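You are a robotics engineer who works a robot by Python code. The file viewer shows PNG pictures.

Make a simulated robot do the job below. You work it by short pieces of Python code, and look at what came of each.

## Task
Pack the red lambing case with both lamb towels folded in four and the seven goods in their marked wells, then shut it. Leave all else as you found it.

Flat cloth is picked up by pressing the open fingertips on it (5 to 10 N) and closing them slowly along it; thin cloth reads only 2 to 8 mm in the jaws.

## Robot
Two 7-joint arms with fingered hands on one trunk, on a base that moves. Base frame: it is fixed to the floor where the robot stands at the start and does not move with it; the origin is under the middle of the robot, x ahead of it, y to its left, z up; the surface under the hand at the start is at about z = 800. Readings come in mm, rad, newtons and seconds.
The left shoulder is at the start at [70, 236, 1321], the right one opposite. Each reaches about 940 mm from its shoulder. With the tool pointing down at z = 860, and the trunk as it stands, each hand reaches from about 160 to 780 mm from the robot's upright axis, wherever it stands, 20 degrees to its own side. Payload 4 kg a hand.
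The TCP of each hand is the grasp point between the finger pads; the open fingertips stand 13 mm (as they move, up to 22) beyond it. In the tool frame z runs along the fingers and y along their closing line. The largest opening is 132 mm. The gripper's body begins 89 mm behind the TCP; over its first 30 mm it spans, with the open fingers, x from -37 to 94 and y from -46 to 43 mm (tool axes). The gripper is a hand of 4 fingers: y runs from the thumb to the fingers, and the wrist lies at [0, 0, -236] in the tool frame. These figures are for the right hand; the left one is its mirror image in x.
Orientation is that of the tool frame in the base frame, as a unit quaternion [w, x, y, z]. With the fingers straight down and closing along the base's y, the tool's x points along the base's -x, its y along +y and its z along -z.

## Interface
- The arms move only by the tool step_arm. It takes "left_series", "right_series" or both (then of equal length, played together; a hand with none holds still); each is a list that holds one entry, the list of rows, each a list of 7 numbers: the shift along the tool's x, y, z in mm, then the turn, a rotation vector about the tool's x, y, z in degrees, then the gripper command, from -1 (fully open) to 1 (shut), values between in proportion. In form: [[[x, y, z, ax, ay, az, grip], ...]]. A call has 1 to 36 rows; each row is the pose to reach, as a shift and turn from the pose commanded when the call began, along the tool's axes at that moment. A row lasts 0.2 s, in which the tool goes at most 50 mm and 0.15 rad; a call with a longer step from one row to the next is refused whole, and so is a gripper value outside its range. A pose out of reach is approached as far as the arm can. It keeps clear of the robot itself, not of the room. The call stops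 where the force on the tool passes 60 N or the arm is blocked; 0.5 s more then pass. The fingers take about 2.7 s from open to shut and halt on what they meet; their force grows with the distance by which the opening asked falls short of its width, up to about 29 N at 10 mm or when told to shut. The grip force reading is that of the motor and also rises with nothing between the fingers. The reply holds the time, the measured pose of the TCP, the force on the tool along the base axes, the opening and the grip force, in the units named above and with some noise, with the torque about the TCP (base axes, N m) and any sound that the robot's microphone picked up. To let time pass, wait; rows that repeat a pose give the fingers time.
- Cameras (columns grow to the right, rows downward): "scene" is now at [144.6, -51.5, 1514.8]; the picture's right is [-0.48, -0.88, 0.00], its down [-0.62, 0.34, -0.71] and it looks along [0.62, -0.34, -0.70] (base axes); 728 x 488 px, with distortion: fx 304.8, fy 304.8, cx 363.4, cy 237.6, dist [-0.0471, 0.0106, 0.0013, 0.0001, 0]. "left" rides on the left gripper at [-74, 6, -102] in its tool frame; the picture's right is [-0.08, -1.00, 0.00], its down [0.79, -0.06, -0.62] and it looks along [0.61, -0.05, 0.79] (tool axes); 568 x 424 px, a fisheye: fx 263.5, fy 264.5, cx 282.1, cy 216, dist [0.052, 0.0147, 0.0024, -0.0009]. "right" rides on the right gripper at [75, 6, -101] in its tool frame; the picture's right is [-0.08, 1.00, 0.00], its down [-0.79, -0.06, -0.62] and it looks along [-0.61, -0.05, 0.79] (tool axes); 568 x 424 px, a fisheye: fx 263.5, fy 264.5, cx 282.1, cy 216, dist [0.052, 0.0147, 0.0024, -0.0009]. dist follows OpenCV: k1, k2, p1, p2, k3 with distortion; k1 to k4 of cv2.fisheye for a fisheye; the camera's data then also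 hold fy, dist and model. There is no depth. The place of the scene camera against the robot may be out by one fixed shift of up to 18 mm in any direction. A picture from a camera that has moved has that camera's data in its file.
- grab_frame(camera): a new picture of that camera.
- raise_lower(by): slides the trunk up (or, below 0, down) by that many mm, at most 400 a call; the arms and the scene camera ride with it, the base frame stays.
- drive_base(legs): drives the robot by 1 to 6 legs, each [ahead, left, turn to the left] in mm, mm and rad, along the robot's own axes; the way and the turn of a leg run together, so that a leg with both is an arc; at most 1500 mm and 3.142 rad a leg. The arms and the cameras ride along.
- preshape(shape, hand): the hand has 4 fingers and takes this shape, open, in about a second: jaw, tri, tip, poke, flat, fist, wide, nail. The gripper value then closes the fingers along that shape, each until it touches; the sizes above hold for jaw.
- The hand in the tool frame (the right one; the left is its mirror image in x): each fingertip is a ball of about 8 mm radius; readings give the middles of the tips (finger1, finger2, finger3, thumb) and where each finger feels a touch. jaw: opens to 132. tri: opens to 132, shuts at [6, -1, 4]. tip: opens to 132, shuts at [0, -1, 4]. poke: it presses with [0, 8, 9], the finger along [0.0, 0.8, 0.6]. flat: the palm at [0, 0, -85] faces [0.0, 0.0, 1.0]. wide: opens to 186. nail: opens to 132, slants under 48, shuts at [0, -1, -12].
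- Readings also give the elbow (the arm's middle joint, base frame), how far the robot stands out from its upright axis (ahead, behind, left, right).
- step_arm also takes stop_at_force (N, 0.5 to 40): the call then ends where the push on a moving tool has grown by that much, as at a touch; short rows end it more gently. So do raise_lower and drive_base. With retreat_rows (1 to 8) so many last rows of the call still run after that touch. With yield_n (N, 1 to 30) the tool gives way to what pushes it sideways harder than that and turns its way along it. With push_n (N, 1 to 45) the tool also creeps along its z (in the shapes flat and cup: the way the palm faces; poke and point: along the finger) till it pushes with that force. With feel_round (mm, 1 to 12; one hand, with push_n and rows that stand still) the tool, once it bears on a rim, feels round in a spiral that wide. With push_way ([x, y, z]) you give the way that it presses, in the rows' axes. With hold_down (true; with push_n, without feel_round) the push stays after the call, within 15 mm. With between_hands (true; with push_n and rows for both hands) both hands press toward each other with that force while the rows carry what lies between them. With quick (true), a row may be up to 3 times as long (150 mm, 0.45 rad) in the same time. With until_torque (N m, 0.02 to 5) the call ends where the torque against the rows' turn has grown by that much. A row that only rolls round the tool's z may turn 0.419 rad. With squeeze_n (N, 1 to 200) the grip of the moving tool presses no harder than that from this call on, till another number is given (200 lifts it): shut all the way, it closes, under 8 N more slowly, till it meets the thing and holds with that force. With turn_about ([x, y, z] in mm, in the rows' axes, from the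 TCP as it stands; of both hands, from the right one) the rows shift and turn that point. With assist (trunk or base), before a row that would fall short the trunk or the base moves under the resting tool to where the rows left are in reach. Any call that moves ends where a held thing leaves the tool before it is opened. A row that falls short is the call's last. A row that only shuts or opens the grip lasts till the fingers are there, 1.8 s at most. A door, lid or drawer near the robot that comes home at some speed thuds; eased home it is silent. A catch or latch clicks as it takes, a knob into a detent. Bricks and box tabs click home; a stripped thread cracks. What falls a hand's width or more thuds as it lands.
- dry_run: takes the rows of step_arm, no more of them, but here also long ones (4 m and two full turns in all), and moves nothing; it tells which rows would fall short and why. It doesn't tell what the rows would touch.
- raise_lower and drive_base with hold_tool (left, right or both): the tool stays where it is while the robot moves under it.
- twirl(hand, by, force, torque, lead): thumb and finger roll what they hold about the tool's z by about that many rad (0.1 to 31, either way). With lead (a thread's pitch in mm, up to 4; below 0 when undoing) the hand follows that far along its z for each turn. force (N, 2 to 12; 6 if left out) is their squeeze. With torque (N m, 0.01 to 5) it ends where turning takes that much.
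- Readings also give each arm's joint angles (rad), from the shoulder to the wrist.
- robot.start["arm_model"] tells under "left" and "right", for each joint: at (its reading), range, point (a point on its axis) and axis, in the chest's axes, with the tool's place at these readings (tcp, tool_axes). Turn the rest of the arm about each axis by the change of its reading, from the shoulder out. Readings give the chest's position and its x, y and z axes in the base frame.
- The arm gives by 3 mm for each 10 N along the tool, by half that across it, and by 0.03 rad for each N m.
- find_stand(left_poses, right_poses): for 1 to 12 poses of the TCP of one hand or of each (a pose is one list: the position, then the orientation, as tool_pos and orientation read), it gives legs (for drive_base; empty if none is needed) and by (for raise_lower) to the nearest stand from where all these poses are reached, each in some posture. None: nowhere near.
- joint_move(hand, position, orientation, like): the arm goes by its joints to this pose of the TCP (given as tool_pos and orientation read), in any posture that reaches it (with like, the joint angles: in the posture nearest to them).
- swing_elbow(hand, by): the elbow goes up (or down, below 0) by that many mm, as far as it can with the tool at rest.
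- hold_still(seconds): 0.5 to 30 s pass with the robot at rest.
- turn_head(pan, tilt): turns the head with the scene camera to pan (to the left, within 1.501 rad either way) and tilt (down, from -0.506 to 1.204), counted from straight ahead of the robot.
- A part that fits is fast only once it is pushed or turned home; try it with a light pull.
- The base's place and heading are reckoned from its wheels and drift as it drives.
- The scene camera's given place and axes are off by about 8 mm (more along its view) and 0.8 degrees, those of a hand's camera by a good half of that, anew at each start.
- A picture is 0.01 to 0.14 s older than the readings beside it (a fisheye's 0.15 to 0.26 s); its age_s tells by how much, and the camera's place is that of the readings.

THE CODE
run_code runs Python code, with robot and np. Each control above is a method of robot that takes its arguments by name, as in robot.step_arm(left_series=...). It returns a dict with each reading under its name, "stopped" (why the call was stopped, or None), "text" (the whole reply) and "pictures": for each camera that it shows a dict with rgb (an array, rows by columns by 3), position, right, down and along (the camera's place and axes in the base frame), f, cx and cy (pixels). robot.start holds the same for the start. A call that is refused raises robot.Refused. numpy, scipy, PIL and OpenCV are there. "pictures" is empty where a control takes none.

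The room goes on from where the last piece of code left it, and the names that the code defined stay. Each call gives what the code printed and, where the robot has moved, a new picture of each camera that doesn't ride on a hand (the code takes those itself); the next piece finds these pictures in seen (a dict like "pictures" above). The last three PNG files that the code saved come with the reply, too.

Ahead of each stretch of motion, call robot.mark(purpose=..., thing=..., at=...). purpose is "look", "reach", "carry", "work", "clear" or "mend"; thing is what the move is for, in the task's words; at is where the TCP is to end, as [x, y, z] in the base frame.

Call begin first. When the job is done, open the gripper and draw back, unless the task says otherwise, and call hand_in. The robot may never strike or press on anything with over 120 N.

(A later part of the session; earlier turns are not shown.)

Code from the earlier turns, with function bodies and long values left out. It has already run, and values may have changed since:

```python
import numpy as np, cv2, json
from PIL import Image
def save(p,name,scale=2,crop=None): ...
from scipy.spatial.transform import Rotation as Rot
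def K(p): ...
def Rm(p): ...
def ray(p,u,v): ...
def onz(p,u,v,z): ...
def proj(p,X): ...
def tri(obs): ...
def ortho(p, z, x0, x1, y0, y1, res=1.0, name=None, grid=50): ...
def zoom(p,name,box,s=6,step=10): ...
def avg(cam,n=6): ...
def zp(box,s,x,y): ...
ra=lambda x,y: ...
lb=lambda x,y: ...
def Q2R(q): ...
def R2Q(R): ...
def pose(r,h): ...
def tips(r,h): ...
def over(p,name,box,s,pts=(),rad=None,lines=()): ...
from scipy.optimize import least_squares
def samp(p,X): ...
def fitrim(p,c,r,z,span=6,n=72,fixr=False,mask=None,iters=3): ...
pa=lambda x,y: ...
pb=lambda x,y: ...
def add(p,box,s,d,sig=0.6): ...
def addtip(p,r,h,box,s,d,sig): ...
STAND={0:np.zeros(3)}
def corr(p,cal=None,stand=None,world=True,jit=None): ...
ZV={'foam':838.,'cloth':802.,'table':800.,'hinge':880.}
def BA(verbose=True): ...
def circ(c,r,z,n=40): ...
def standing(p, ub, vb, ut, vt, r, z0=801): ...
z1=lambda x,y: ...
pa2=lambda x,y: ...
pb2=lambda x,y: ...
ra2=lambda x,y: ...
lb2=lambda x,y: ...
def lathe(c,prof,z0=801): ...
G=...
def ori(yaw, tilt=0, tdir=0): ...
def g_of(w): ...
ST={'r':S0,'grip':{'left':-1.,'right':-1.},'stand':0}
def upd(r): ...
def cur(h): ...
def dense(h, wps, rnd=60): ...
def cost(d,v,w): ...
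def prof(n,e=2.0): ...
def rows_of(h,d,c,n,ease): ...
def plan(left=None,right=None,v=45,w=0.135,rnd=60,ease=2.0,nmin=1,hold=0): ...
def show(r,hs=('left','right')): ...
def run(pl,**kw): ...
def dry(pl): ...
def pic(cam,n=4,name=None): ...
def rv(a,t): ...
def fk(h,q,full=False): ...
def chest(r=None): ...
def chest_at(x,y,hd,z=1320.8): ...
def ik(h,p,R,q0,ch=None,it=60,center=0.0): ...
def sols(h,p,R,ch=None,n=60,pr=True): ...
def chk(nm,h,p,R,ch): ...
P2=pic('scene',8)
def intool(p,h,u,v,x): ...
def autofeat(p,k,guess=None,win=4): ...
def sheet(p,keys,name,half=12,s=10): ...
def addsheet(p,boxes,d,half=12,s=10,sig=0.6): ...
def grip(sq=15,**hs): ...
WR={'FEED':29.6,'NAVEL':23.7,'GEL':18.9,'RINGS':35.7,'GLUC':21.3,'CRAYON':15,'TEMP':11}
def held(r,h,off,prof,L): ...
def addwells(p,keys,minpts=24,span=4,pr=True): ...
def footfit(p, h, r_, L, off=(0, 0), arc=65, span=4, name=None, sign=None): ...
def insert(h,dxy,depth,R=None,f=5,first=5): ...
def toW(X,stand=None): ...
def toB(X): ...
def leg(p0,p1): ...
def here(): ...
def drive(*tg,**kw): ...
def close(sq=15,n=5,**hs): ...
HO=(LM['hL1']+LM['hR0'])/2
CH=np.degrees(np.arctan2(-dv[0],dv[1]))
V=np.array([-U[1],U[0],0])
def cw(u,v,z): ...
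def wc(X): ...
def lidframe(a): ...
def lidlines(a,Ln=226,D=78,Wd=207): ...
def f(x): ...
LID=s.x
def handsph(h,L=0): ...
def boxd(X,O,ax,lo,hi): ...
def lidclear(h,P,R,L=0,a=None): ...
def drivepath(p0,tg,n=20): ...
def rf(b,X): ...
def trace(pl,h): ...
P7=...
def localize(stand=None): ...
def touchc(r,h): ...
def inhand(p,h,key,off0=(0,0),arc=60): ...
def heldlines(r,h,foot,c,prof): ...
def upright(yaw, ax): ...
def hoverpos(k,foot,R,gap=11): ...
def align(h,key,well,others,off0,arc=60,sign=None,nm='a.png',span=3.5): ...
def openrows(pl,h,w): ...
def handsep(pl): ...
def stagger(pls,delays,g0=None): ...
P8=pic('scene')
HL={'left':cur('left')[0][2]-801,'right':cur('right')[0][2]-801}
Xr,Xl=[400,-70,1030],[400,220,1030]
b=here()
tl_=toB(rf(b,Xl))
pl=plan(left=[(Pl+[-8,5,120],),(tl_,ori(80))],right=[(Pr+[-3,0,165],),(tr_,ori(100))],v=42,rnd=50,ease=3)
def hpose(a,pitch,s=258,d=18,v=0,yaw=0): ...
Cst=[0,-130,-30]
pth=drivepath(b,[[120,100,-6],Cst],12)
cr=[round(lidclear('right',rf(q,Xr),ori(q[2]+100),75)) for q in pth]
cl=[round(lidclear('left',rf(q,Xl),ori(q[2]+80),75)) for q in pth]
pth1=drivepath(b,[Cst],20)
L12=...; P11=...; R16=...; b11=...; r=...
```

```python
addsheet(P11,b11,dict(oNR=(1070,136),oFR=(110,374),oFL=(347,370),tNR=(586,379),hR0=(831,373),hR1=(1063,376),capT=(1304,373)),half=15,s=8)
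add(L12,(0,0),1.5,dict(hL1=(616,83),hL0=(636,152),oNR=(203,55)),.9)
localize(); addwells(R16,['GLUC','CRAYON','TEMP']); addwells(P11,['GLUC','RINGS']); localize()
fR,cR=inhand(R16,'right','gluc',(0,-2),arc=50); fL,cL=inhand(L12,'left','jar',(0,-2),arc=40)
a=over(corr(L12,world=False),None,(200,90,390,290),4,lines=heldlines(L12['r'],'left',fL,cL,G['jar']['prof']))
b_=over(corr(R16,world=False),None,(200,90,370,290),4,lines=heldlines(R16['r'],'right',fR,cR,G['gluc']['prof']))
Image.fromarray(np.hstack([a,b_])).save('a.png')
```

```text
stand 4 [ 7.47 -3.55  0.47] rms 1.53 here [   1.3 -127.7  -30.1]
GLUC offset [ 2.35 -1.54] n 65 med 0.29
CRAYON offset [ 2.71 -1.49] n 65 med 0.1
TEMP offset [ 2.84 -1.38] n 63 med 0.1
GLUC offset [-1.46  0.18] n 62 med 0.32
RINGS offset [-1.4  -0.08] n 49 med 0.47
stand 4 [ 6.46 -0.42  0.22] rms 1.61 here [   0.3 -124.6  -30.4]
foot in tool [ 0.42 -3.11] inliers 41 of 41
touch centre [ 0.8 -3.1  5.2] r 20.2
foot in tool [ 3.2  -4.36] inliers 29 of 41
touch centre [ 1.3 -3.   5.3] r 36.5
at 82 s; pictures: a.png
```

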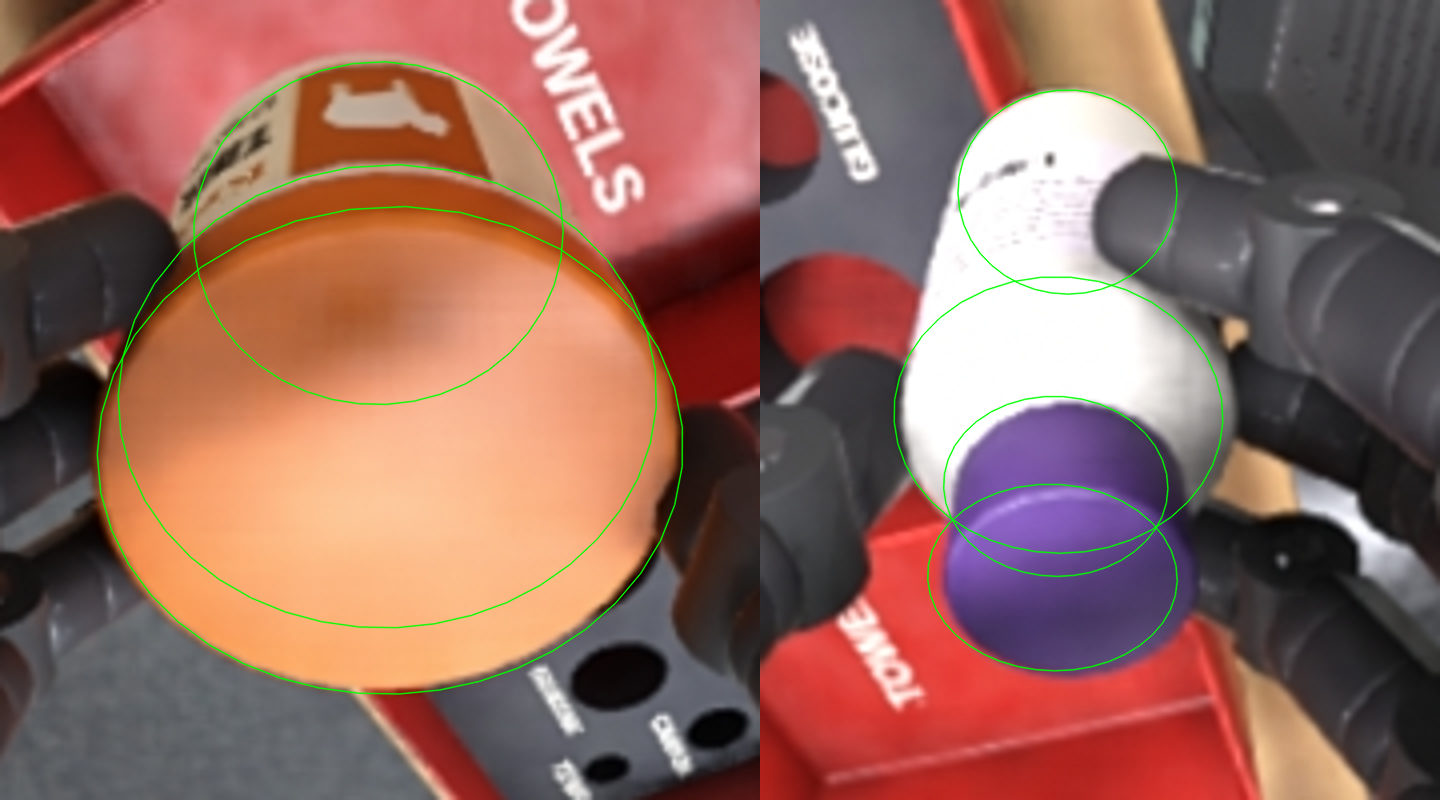

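```python
Rg=upright(84,[0,-0.012,1]); tg=hoverpos('GLUC',fR,Rg)+[1.5,-1,0]
pl=plan(right=[(np.r_[tg[:2],1000],Rg),(tg,)],v=34,rnd=45,ease=2.5); d=dry(pl); print(handsep(pl))
robot.mark(purpose='carry',thing='glucose bottle',at=list(tg))
r=run(pl)
dxy,R17=align('right','gluc','GLUC',['CRAYON','TEMP'],fR[:2],arc=50,sign=-1)
```

```text
8 rows; every row is in reach
right fingertips at the last pose, as now bent (base frame): [[386.0, -434.0, 920.0], [375.0, -410.0, 923.0], [393.0, -389.0, 921.0], [428.0, -416.0, 922.0]]
[159, 154, 150, 151, 156, 159, 157, 157]
t 84.4 stopped: None
right [ 399.4 -412.6  926.5] yaw 83.4 z [-0.007 -0.004 -1.   ] F [0.1, 0.0, -0.4] M [0.01, -0.01, -0.01] gap 25.4 gf 15.1 q [1.815, 0.173, -2.162, 1.714, -1.004, 0.166, -0.478] elb [208.7, -566.0, 1389.1]
  > left_touch: [[-20.3, 27.0, 5.8], [1.0, 33.6, 5.8], [20.8, 27.7, 5.9], [0.8, -39.9, 3.9]]
  > right_touch: [[18.2, 7.3, 6.4], [-1.2, 18.7, 4.8], [-17.5, 5.7, 5.7], [1.2, -23.4, 4.6]]
  > right joints allow a turn about the tool's z of: [3.665, -2.618]
CRAYON offset [-1.38 -1.93] n 68 med 0.29
TEMP offset [-1.22 -1.49] n 66 med 0.28
foot in tool [-1.47 -2.25] inliers 41 of 41
foot [ 408.8 -410.6  851.8] well [ 404.9 -411.5] move [-3.9 -1. ]
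at 84 s; pictures: scene, a.png
```

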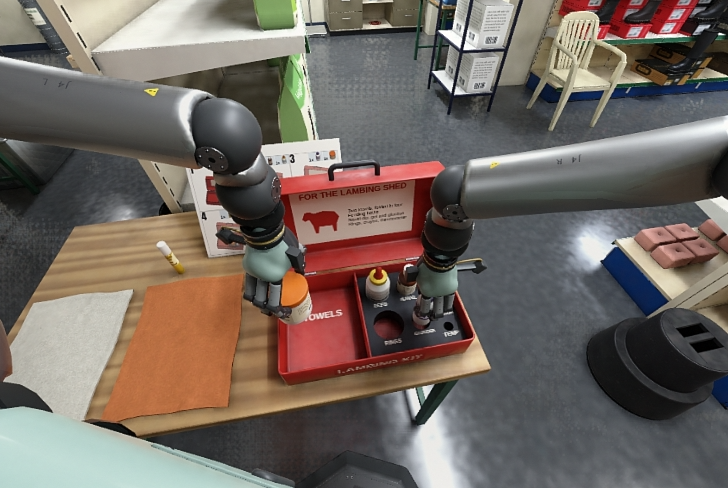

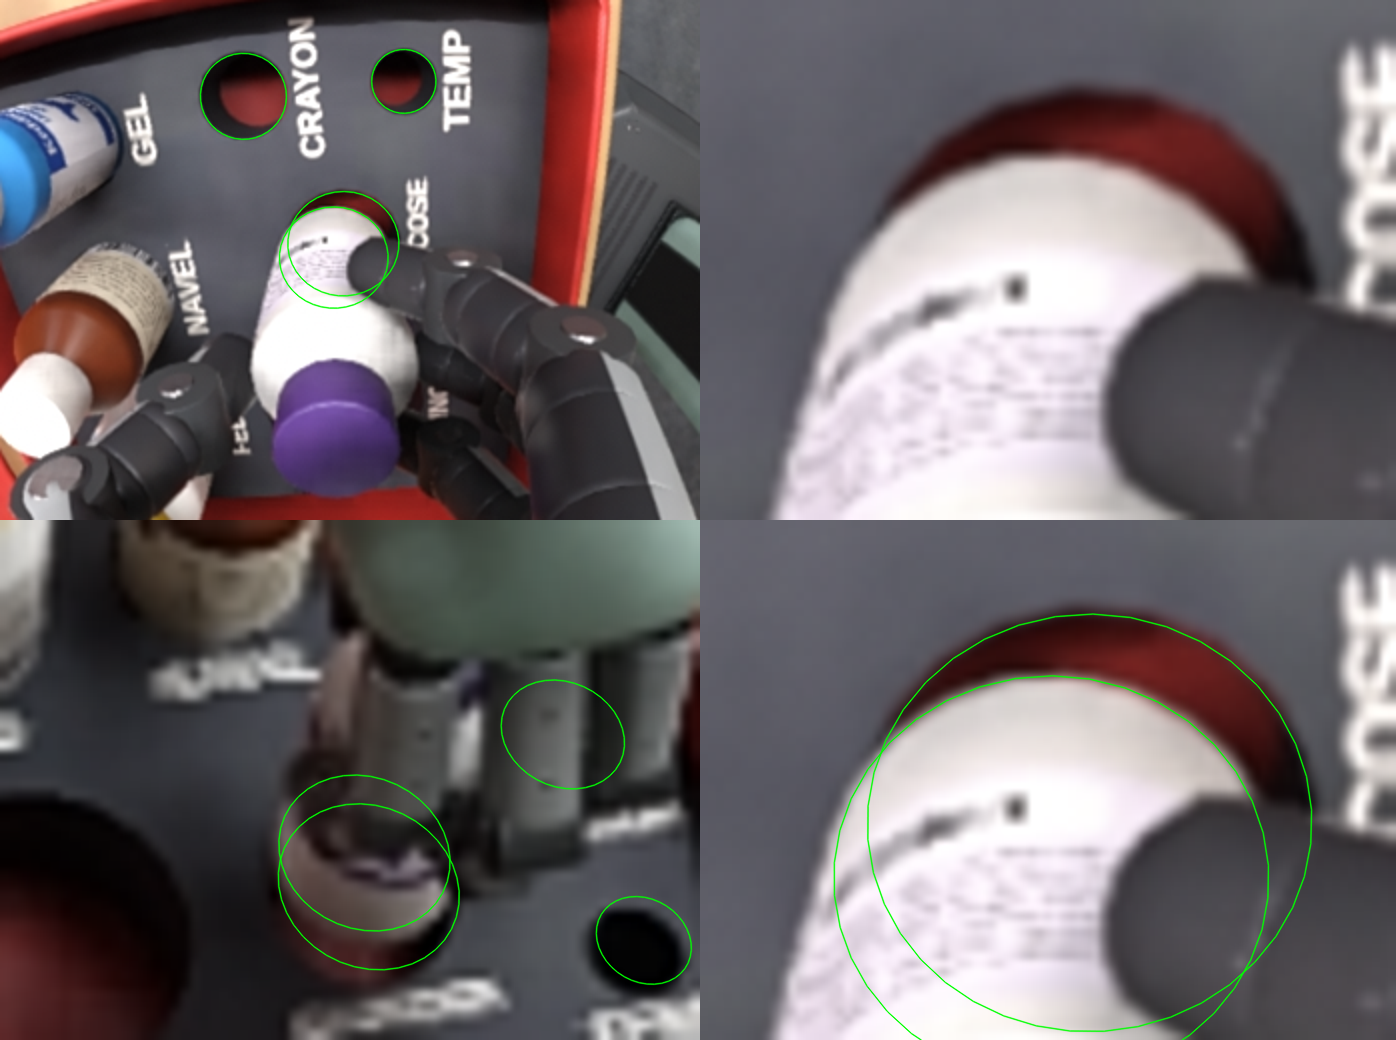

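```python
robot.mark(purpose='carry',thing='glucose bottle',at=list(cur('right')[0]+[-3.9,-1.4,-46]))
r=insert('right',(-3.9,-1.4),52,first=3)
R18=pic('right'); zoom(R18,'a.png',(130,40,440,300),3)
```

```text
t 87.4 stopped: stopped in row 12 (right hand): the force on the tool changed by as much as was asked; the commanded pose now lies on the row's line, as far along as the tool got
right [ 395.5 -413.8  879.1] yaw 83.4 z [-0.007 -0.004 -1.   ] F [0.4, 2.1, -0.6] M [0.03, 0.04, 0.01] gap 26.1 gf 14.6 q [1.724, 0.157, -2.201, 1.665, -0.962, 0.099, -0.506] elb [216.7, -564.0, 1355.2]
  > left_touch: [[-19.6, 26.6, 6.1], [1.0, 34.1, 6.1], [21.5, 27.7, 5.8], [0.5, -41.0, 4.3]]
  > right_touch: [[18.4, 7.1, 5.7], [-1.4, 17.9, 3.5], [-17.3, 6.4, 5.1], [1.8, -22.9, 3.7]]
  > right joints allow a turn about the tool's z of: [3.665, -2.618]
  > stopped in row 12 (right hand): the force on the tool changed by as much as was asked; the commanded pose now lies on the row's line, as far along as the tool got
sank 47.4
at 87 s; pictures: scene, a.png
```

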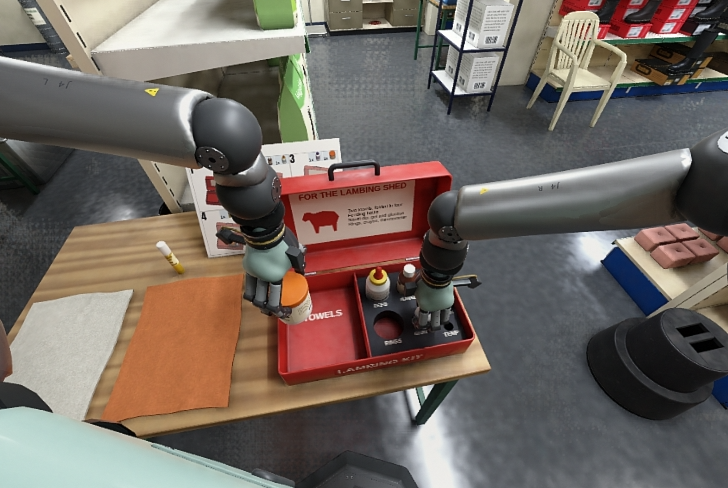

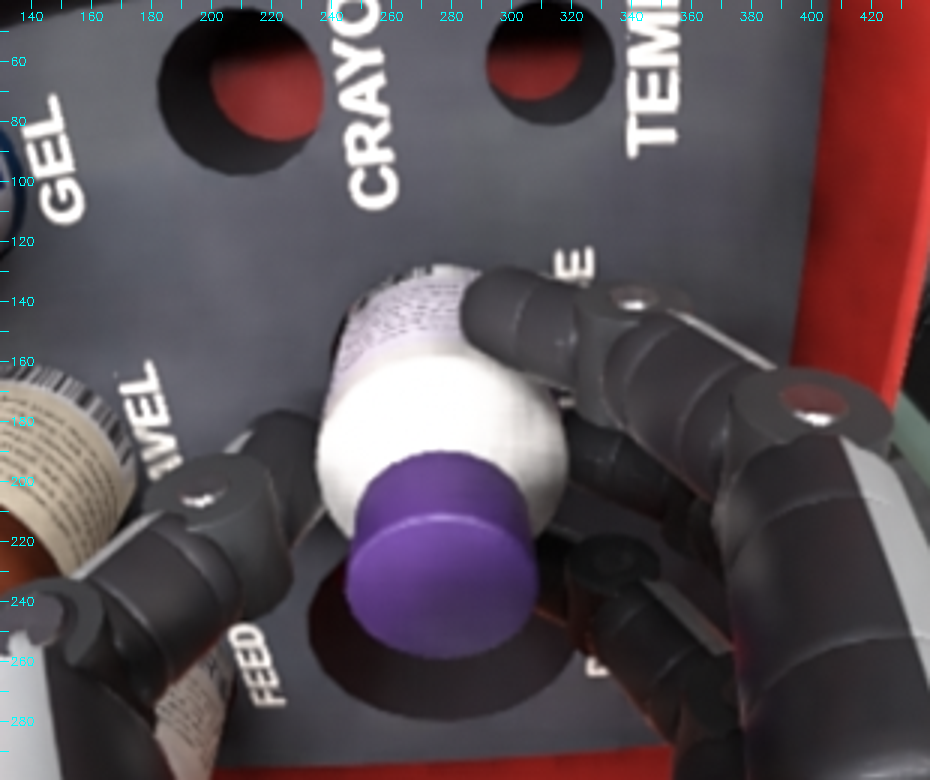

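```python
P,R=cur('right'); ST['grip']['right']=g_of(54)
fL=np.array([1.4,-3.6,HL['left']]); Rj=upright(59,[0,0,1]); tg=hoverpos('RINGS',fL,Rj)
Rh=ori(CH+90,35,CH)
pa_=openrows(plan(right=[(P+[0,0,125],None,54),(toB([400,-690,1090]),Rh,46)],v=42,rnd=45),'right',54)
pb_=plan(left=[(np.r_[tg[:2],1005],Rj),(tg,)],v=34,rnd=45,ease=2.5)
pl=stagger([pa_,pb_],[0,4]); d=dry(pl); print(handsep(pl))
if 'every row' in d['text'] and min(handsep(pl))>40:
    robot.mark(purpose='carry',thing='rings jar',at=list(tg))
    r=run(pl)
    dxy,L13=align('left','jar','RINGS',['CRAYON','TEMP'],fL[:2],arc=40,sign=-1,span=2.5)
```

```text
15 rows; every row is in reach
left fingertips at the last pose, as now bent (base frame): [[393.0, -296.0, 923.0], [375.0, -312.0, 923.0], [368.0, -335.0, 923.0], [448.0, -356.0, 924.0]]
right fingertips at the last pose, as now bent (base frame): [[385.0, -714.0, 1078.0], [375.0, -690.0, 1074.0], [391.0, -669.0, 1081.0], [419.0, -695.0, 1104.0]]
[164, 162, 160, 162, 161, 174, 182, 190, 200, 209, 221, 230, 237, 238, 239]
t 92.5 stopped: None
left [ 408.8 -332.4  928.2] yaw 58.7 z [-0.003 -0.004 -1.   ] F [0.0, 0.3, -1.8] M [0.02, -0.03, 0.0] gap 62.8 gf 15.2 q [1.73, 0.237, -2.021, 1.813, -1.131, 0.052, -0.024] elb [497.2, -88.9, 1363.0]
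right [ 392.3 -691.5 1089.6] yaw 84.3 z [ 0.566 -0.054 -0.823] F [-0.1, -0.2, 0.4] M [0.02, 0.0, 0.01] gap 46.4 gf 0.0 q [2.087, 1.068, -2.154, 1.913, -0.81, -0.04, -1.175] elb [-64.2, -703.5, 1397.5]
  > left_touch: [[-19.8, 27.0, 6.5], [0.7, 34.1, 7.0], [21.2, 28.9, 5.8], [1.1, -39.6, 3.5]]
  > left joints allow a turn about the tool's z of: [3.142, -3.142]
  > right joints allow a turn about the tool's z of: [4.189, -1.92]
CRAYON offset [0.92 0.09] n 51 med 0.28
foot in tool [ 0.02 -2.69] inliers 41 of 41
foot [ 418.2 -332.9  854.1] well [ 420.3 -333.5] move [ 2.1 -0.6]
at 93 s; pictures: scene, a.png
```

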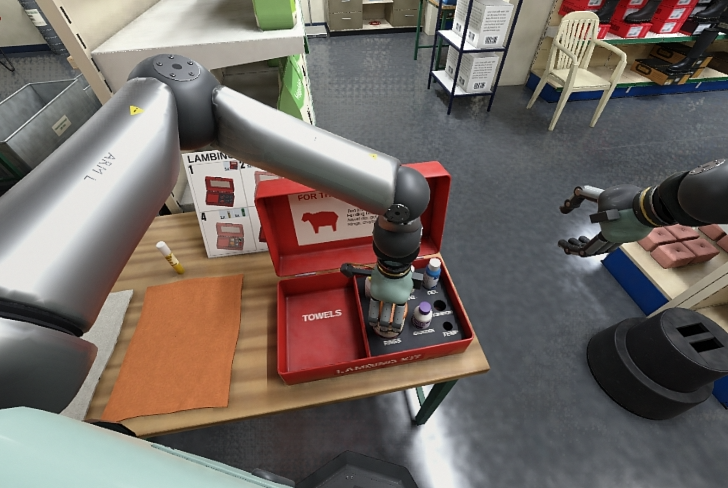

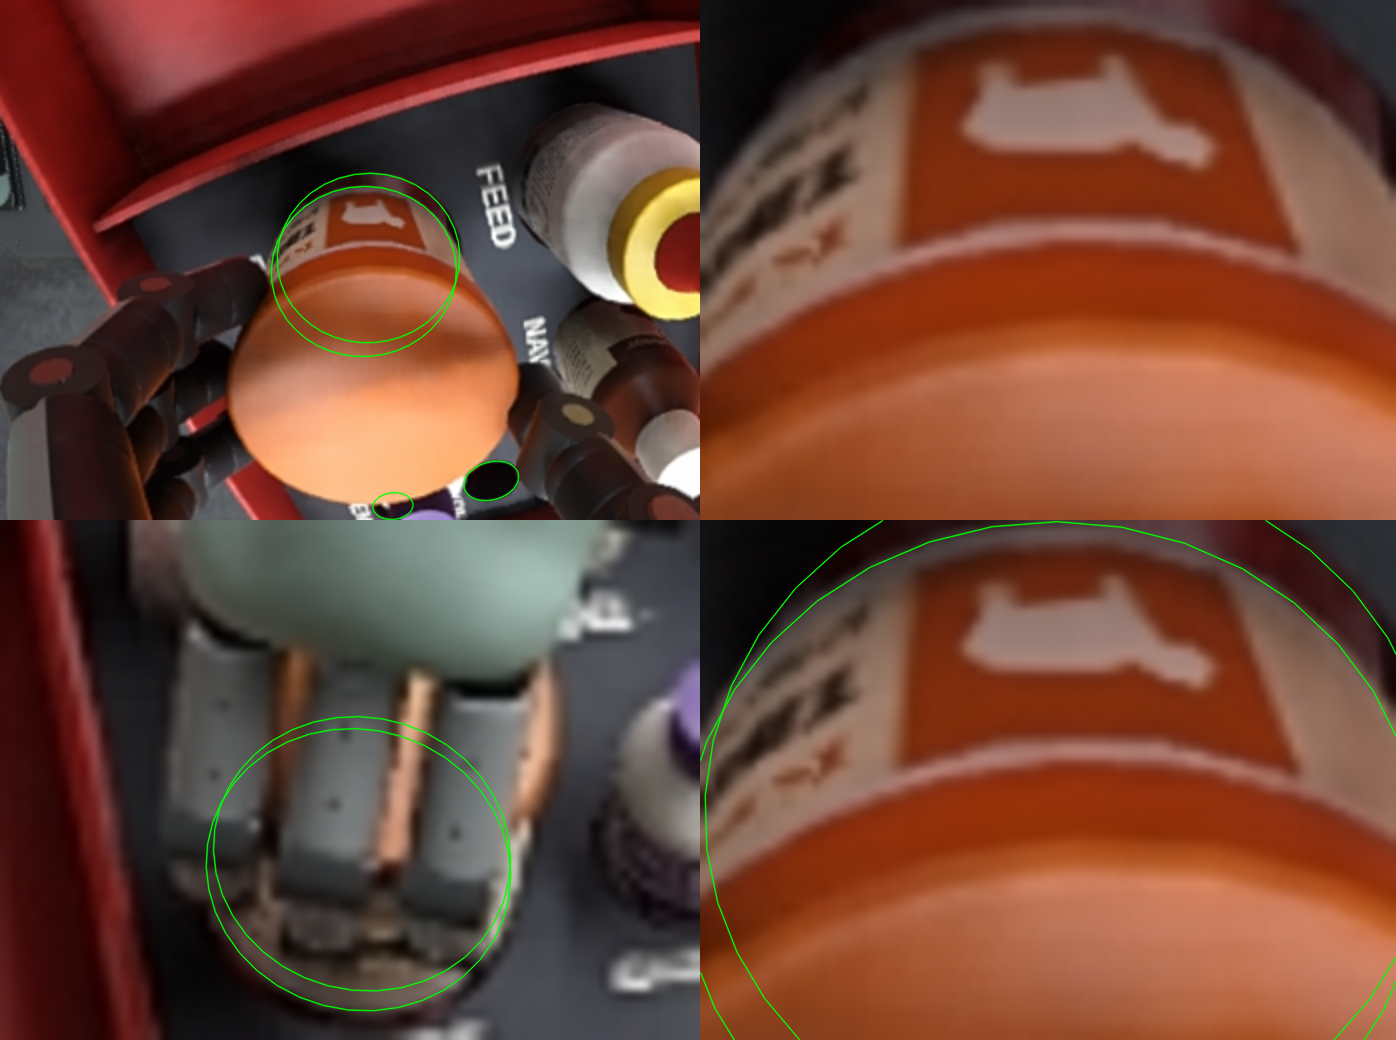

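```python
def bright(p,g=0.55): q=dict(p); q['rgb']=(255*(p['rgb']/255.)**g).astype(np.uint8); return q
q=bright(corr(L13)); foot=np.array([418.2,-332.9,854.1]); w=np.array([420.3,-333.5])
ls=[circ(foot,34.3,foot[2]),circ(w,WR['RINGS'],ZV['foam'])]
Image.fromarray(np.vstack([over(q,None,(230,85,360,155),10),over(q,None,(230,85,360,155),10,lines=ls)])).save('a.png')
```

```text
at 93 s; pictures: a.png
```

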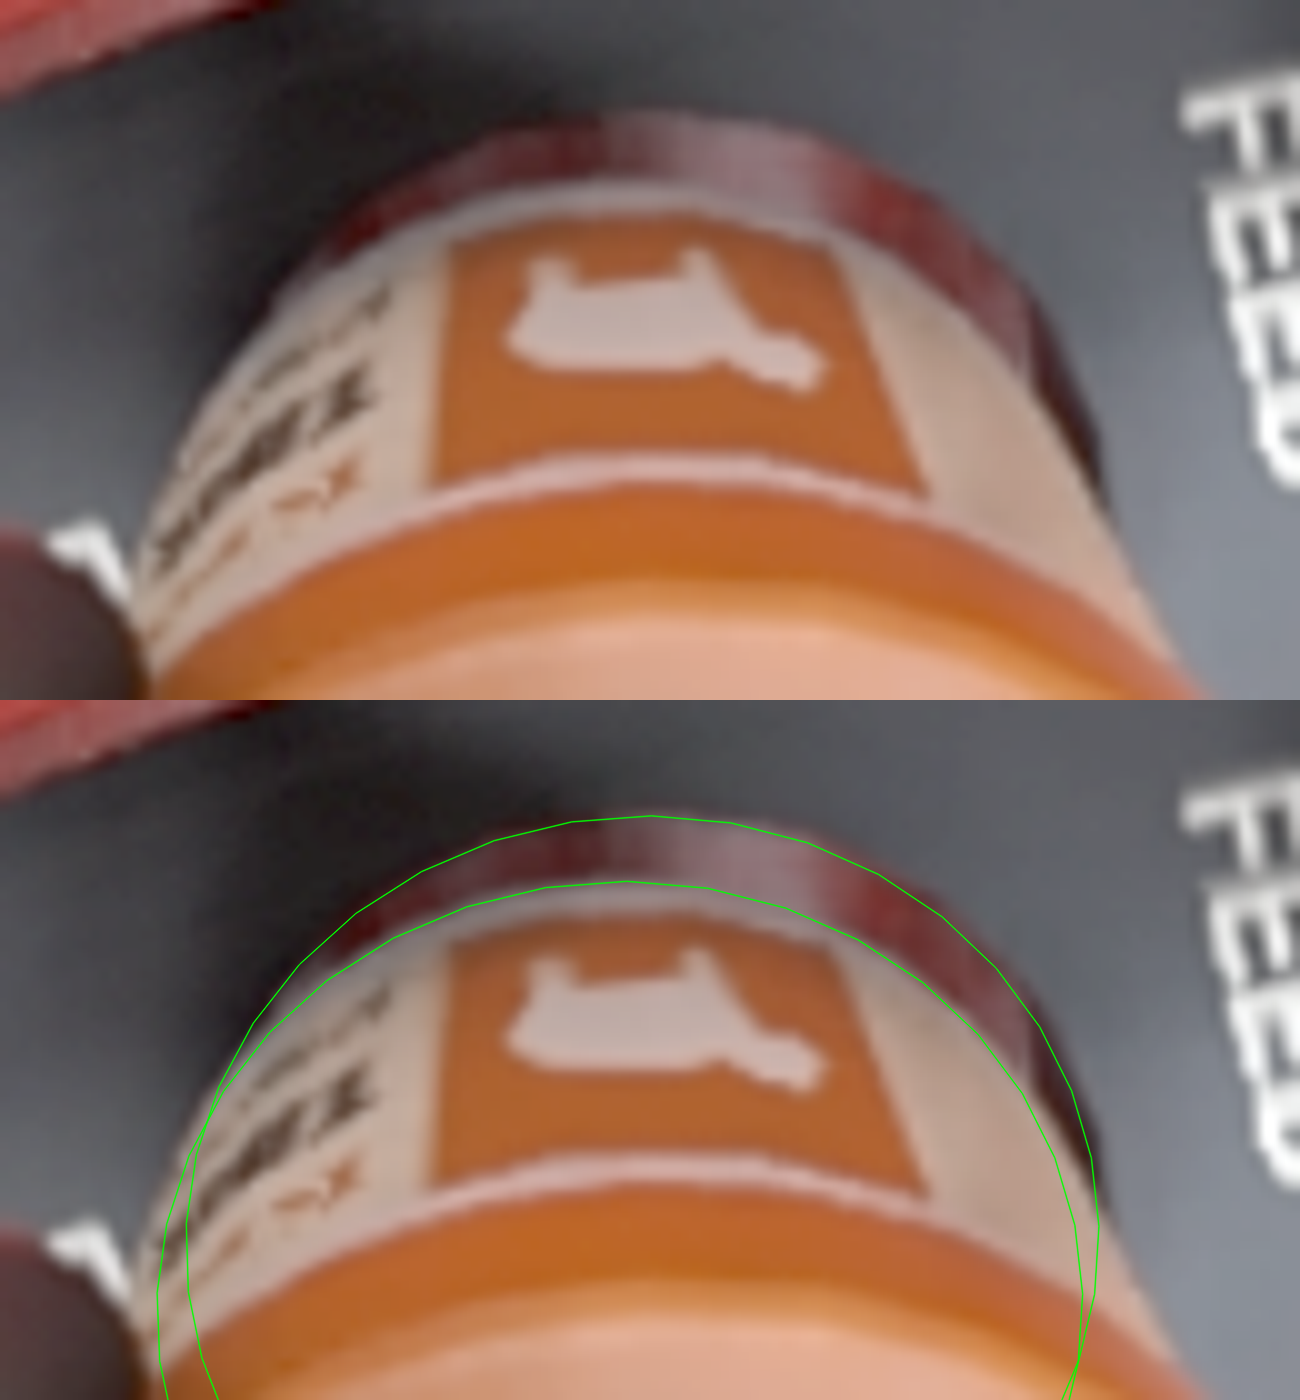

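```python
robot.mark(purpose='carry',thing='rings jar',at=list(cur('left')[0]+[2.6,-.7,-48]))
r=insert('left',(2.6,-.7),54,first=3)
L14=pic('left'); zoom(bright(L14,.7),'a.png',(100,40,480,320),3)
```

```text
t 95.5 stopped: stopped in row 12 (left hand): the force on the tool changed by as much as was asked; the commanded pose now lies on the row's line, as far along as the tool got
left [ 410.8 -332.5  881.4] yaw 58.7 z [-0.002 -0.001 -1.   ] F [0.1, 0.1, 1.0] M [0.02, -0.01, -0.01] gap 62.9 gf 14.7 q [1.662, 0.208, -2.087, 1.749, -1.063, 0.002, -0.058] elb [495.8, -98.6, 1333.7]
  > left_touch: [[-20.2, 26.3, 5.7], [1.0, 33.8, 5.8], [20.9, 28.6, 6.6], [0.8, -39.5, 3.9]]
  > left joints allow a turn about the tool's z of: [3.142, -3.142]
  > stopped in row 12 (left hand): the force on the tool changed by as much as was asked; the commanded pose now lies on the row's line, as far along as the tool got
sank 46.8
at 96 s; pictures: scene, a.png
```

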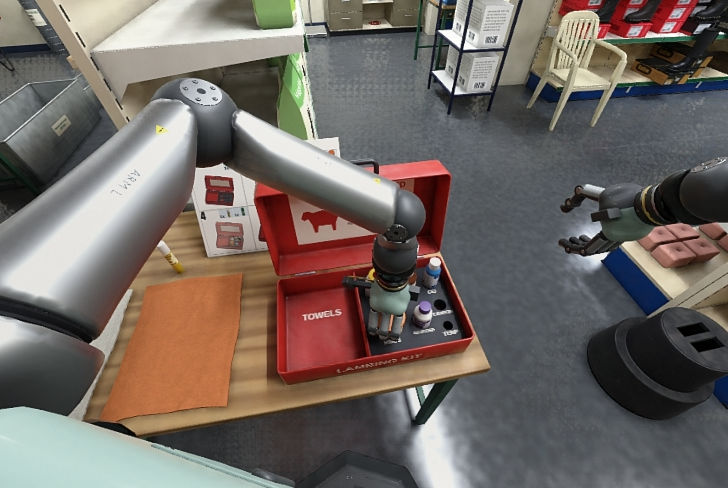

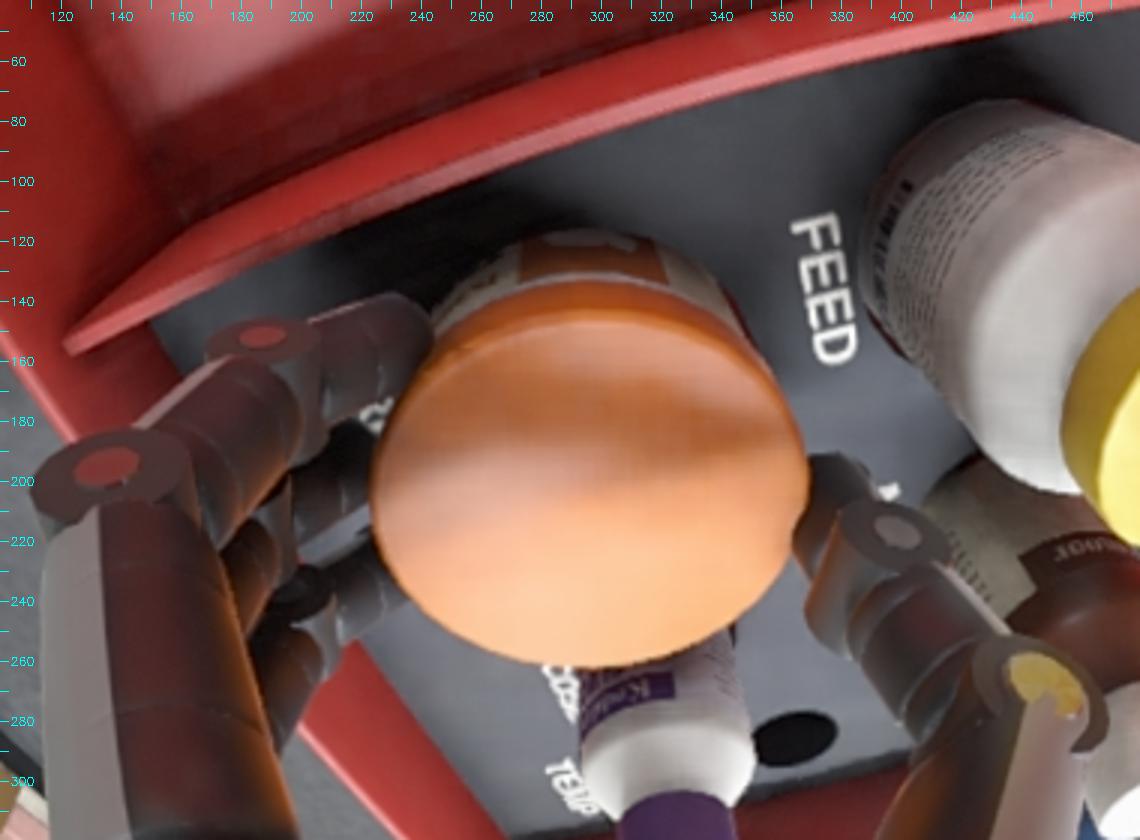

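```python
HS,HD=261.,33.
def hposeB(a,pitch,back=0,dz=4.5):
    X,R=hpose(a,pitch,HS,HD); R=Rot.from_euler('z',-STAND[ST['stand']][2],degrees=True).as_matrix()@R
    return toB(X)-R[:,2]*(dz+back)+R[:,1]*1.0,R
P,R=cur('left'); ST['grip']['left']=g_of(86)
pa_=openrows(plan(left=[(P+[0,0,125],None,86),(toB([510,-40,1030]),ori(25),60),(toB([670,20,1030]),ori(-6),44)],v=44,rnd=60),'left',86)
Xh,Rh=hposeB(LID[0],68,back=45)
pb_=plan(right=[(toB([520,-480,1185]),ori(CH+90,27,CH),36),(Xh,Rh,33)],v=42,rnd=100,ease=2.5)
pl=stagger([pa_,pb_],[0,6]); d=dry(pl); print(handsep(pl))
print([round(lidclear('left',toW(p),R)) for p,R in trace(pl,'left')]); print([round(lidclear('right',toW(p),R)) for p,R in trace(pl,'right')]); print(Xh)
ch=chest()
for a,p_ in((100,68),(75,52),(50,36)): chk('h%d'%a,'right',*hposeB(a,p_),ch)
```

```text
20 rows; every row is in reach
left fingertips at the last pose, as now bent (base frame): [[689.0, 48.0, 1024.0], [667.0, 57.0, 1024.0], [644.0, 54.0, 1024.0], [659.0, -27.0, 1025.0]]
right fingertips at the last pose, as now bent (base frame): [[592.0, -341.0, 1162.0], [594.0, -318.0, 1163.0], [595.0, -295.0, 1163.0], [652.0, -324.0, 1188.0]]
[247, 245, 240, 239, 262, 301, 336, 356, 361, 366, 372, 373, 364, 351, 339, 320, 289, 251, 228, 221]
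[89, 91, 96, 103, 106, 103, 98, 92, 80, 74, 79, 64, 47, 36, 44, 58, 62, 62, 62, 62]
[221, 221, 221, 221, 221, 221, 214, 194, 162, 132, 106, 89, 82, 79, 77, 56, 38, 30, 21, 18]
[ 621.39304659 -320.50666998 1178.95004289]
h100 right err 0.0 margin 0.15 [ 1.98 -0.25 -1.93  0.97 -1.13  0.3  -0.68] [ 256. -422. 1437.]
h75 right err 0.0 margin 0.38 [ 2.07  0.09 -1.83  1.87 -1.09 -0.23 -0.2 ] [ 199. -523. 1478.]
h50 right err 0.0 margin 0.14 [ 2.19 -0.1  -2.01  2.38 -1.22 -0.75  0.53] [ 212. -456. 1506.]
at 96 s; pictures: scene
```

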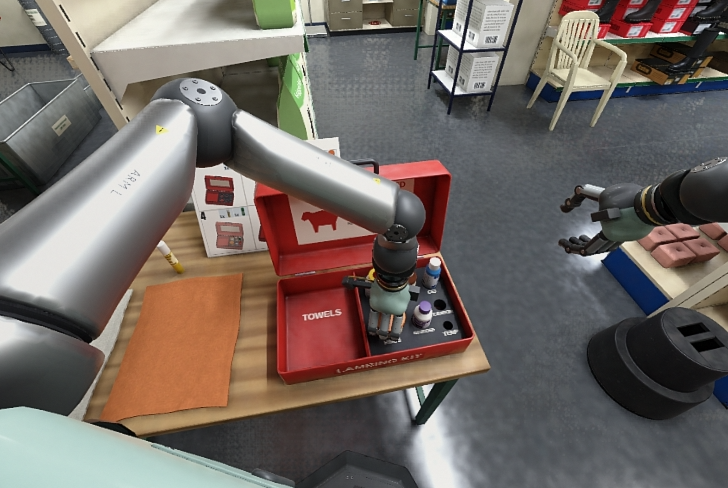

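```python
robot.mark(purpose='reach',thing='lid handle',at=list(Xh))
r=run(pl)
R19=pic('right'); P12=pic('scene'); L15=pic('left')
def handlelines(a):
    e,n=lidframe(a); c=lambda s,d,v:HO+e*s+n*d+V*v
    return [np.array([c(231,HD,49.5),c(HS-8,HD,49.5),c(HS,HD,42),c(HS,HD,0),c(HS,HD,-42),c(HS-8,HD,-49.5),c(231,HD,-49.5)])]+lidlines(a,231,76,207)
over(corr(R19),'a.png',(0,0,568,424),2,lines=handlelines(LID[0]))
over(corr(P12),'b.png',(240,90,480,400),4,lines=handlelines(LID[0]),pts=[toW(t) for t in tips(r,'right')],rad=8)
save(L15,'c.png')
```

```text
t 101.8 stopped: None
left [ 664.3   17.1 1029.2] yaw -5.7 z [ 0.002 -0.004 -1.   ] F [0.9, 0.4, -0.1] M [-0.03, -0.02, 0.0] gap 44.3 gf 0.0 q [2.15, 1.117, -2.29, 1.672, -1.356, 0.218, -2.211] elb [462.6, 222.9, 1396.9]
right [ 622.3 -321.5 1180.1] yaw 83.9 z [ 0.373 -0.042 -0.927] F [0.3, -0.4, -0.8] M [-0.02, -0.01, -0.01] gap 32.4 gf 0.0 q [2.093, -0.195, -1.923, 1.093, -1.136, 0.358, -0.616] elb [238.5, -433.1, 1473.0]
  > left joints allow a turn about the tool's z of: [0.698, -5.236]
  > right joints allow a turn about the tool's z of: [3.84, -1.92]
at 102 s; pictures: scene, a.png, b.png, c.png
```

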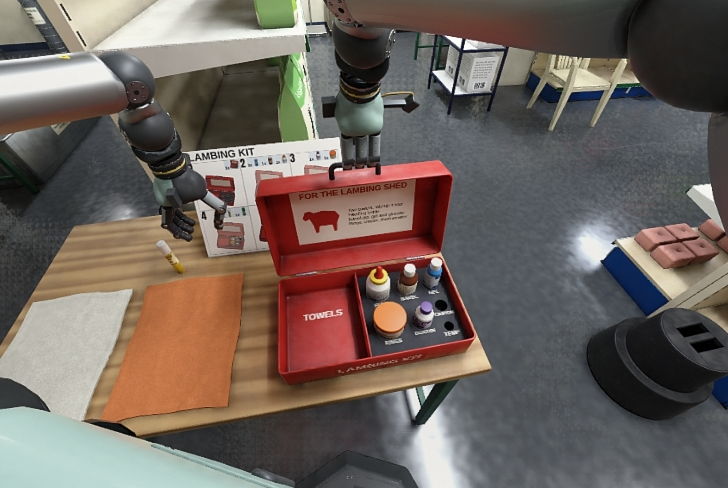

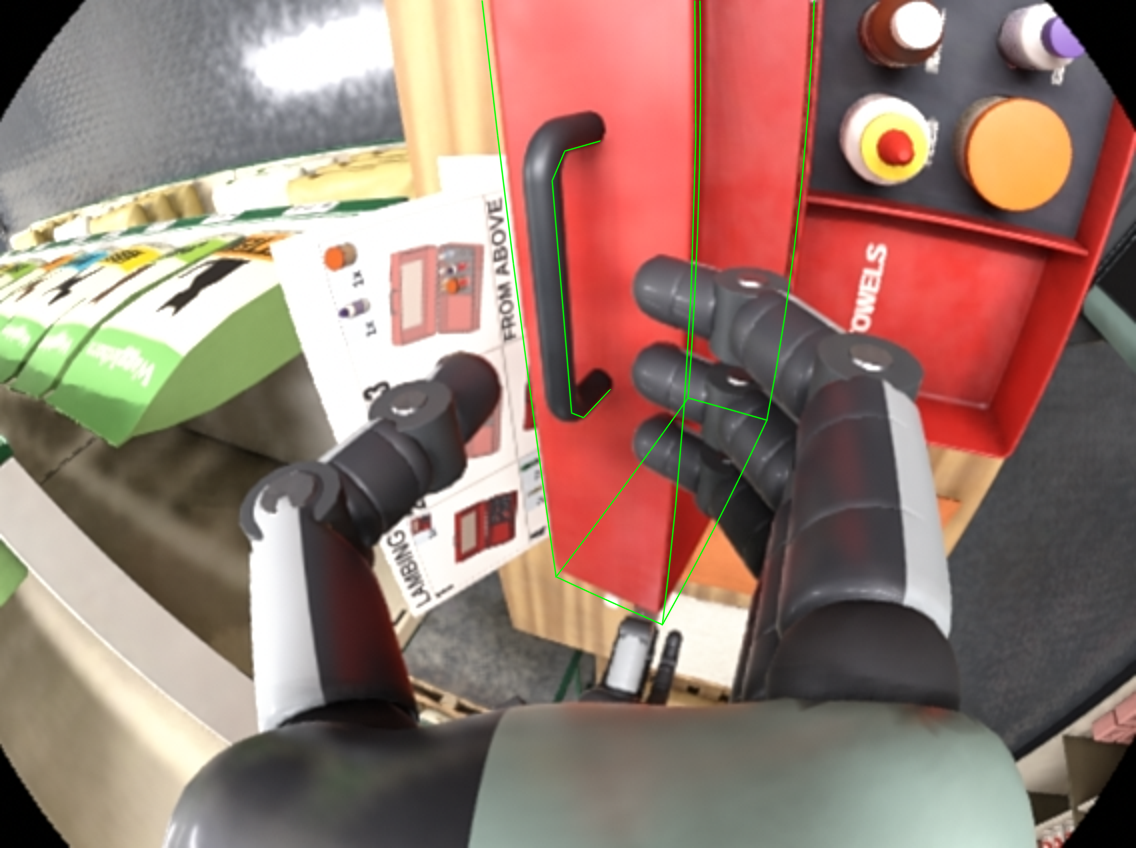

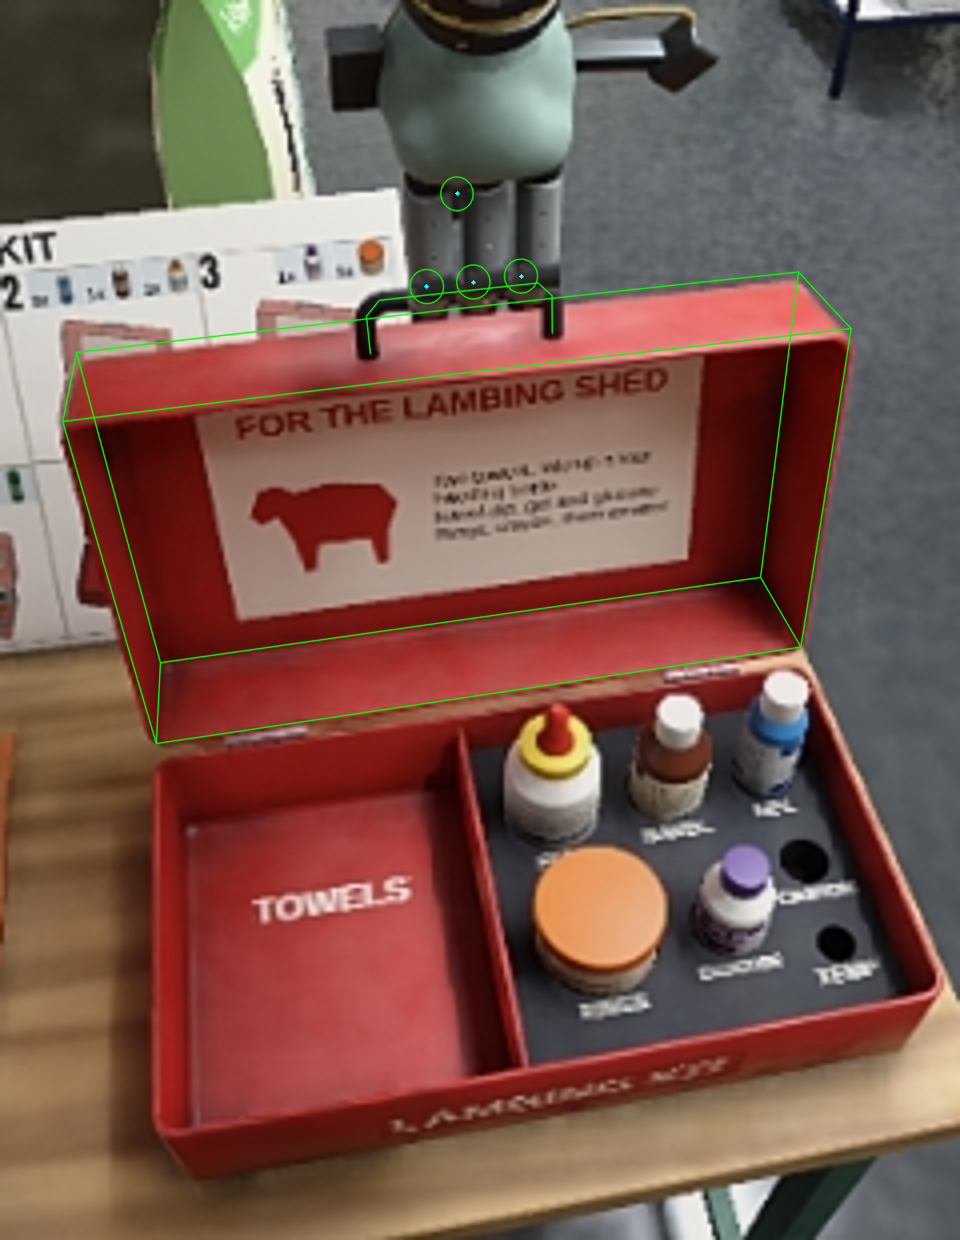

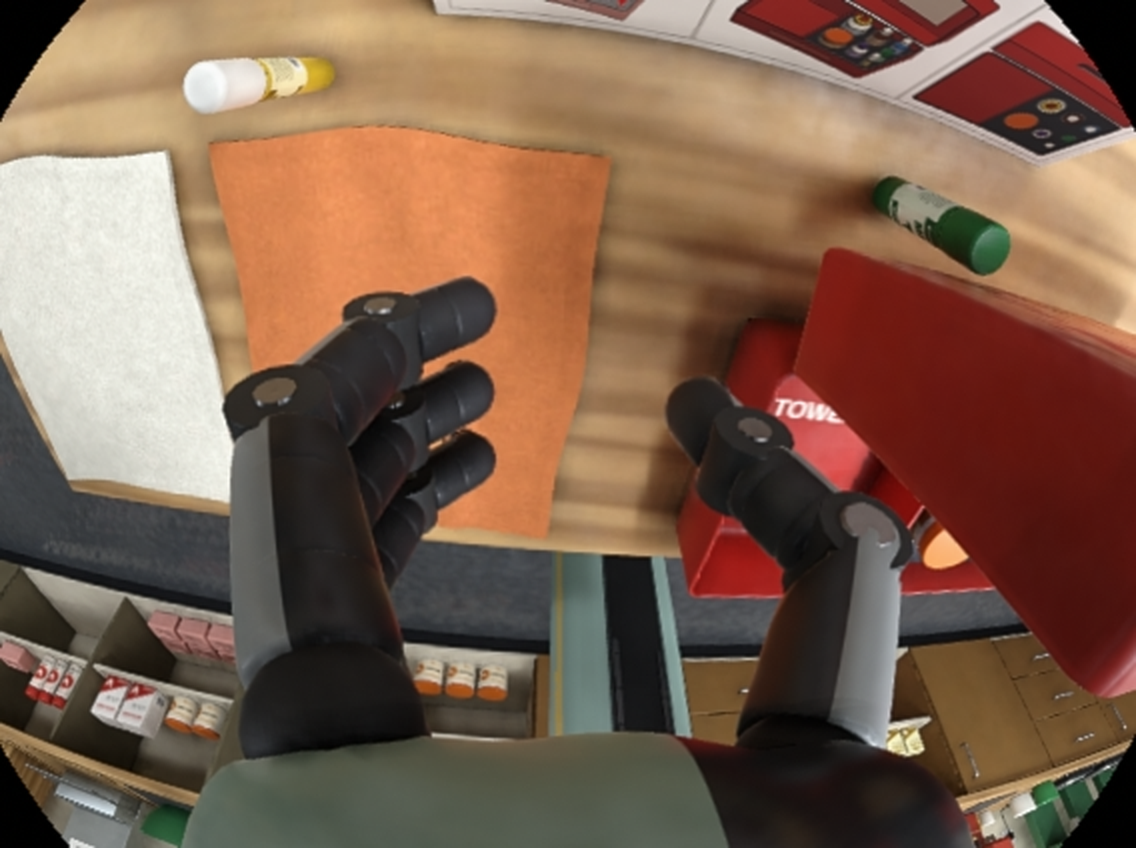

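```python
q=corr(R19); e_,n_=lidframe(LID[0]); c_=lambda s,d,v:HO+e_*s+n_*d+V*v
def f(t):
    r_=[proj(q,c_(231,HD,-49.5)+t)[0]-zp((0,0),2,593,127),proj(q,c_(231,HD,49.5)+t)[0]-zp((0,0),2,599,382)]
    L=proj(q,np.array([c_(HS,HD,v) for v in np.linspace(-45,45,60)])+t)
    for x,y in((541,185),(547,260),(555,340),(561,395)):
        u,v=zp((0,0),2,x,y); r_.append([np.interp(v,L[:,1],L[:,0])-u])
    return np.r_[np.concatenate(r_),t[2]/2]
s=least_squares(f,np.zeros(3)); print('handle offset',s.x.round(1),s.fun.round(1)); HOFF=s.x
q=corr(L15); top=zp((0,0),2,991,250); print(standing(q,*zp((0,0),2,877,187),*top,13.5))
G['cray']=dict(c=[687.3,-193.6],prof=[(13.5,0),(13.5,72),(14,108)])
ls=lathe(G['cray']['c'],G['cray']['prof'])+lathe(G['temp']['c'],G['temp']['prof'])
Image.fromarray(np.hstack([over(q,None,(425,75,520,150),8,lines=ls),over(q,None,(85,10,180,85),8,lines=ls)])).save('a.png')
```

```text
handle offset [ 2.3 -4.7  1.6] [-1.8  0.4  1.4 -0.5  0.   0.5  0.3 -0.1  0.8]
(array([ 687.9, -199.8]), np.float64(106.8), array([-0.8,  0.2]))
at 102 s; pictures: a.png
```

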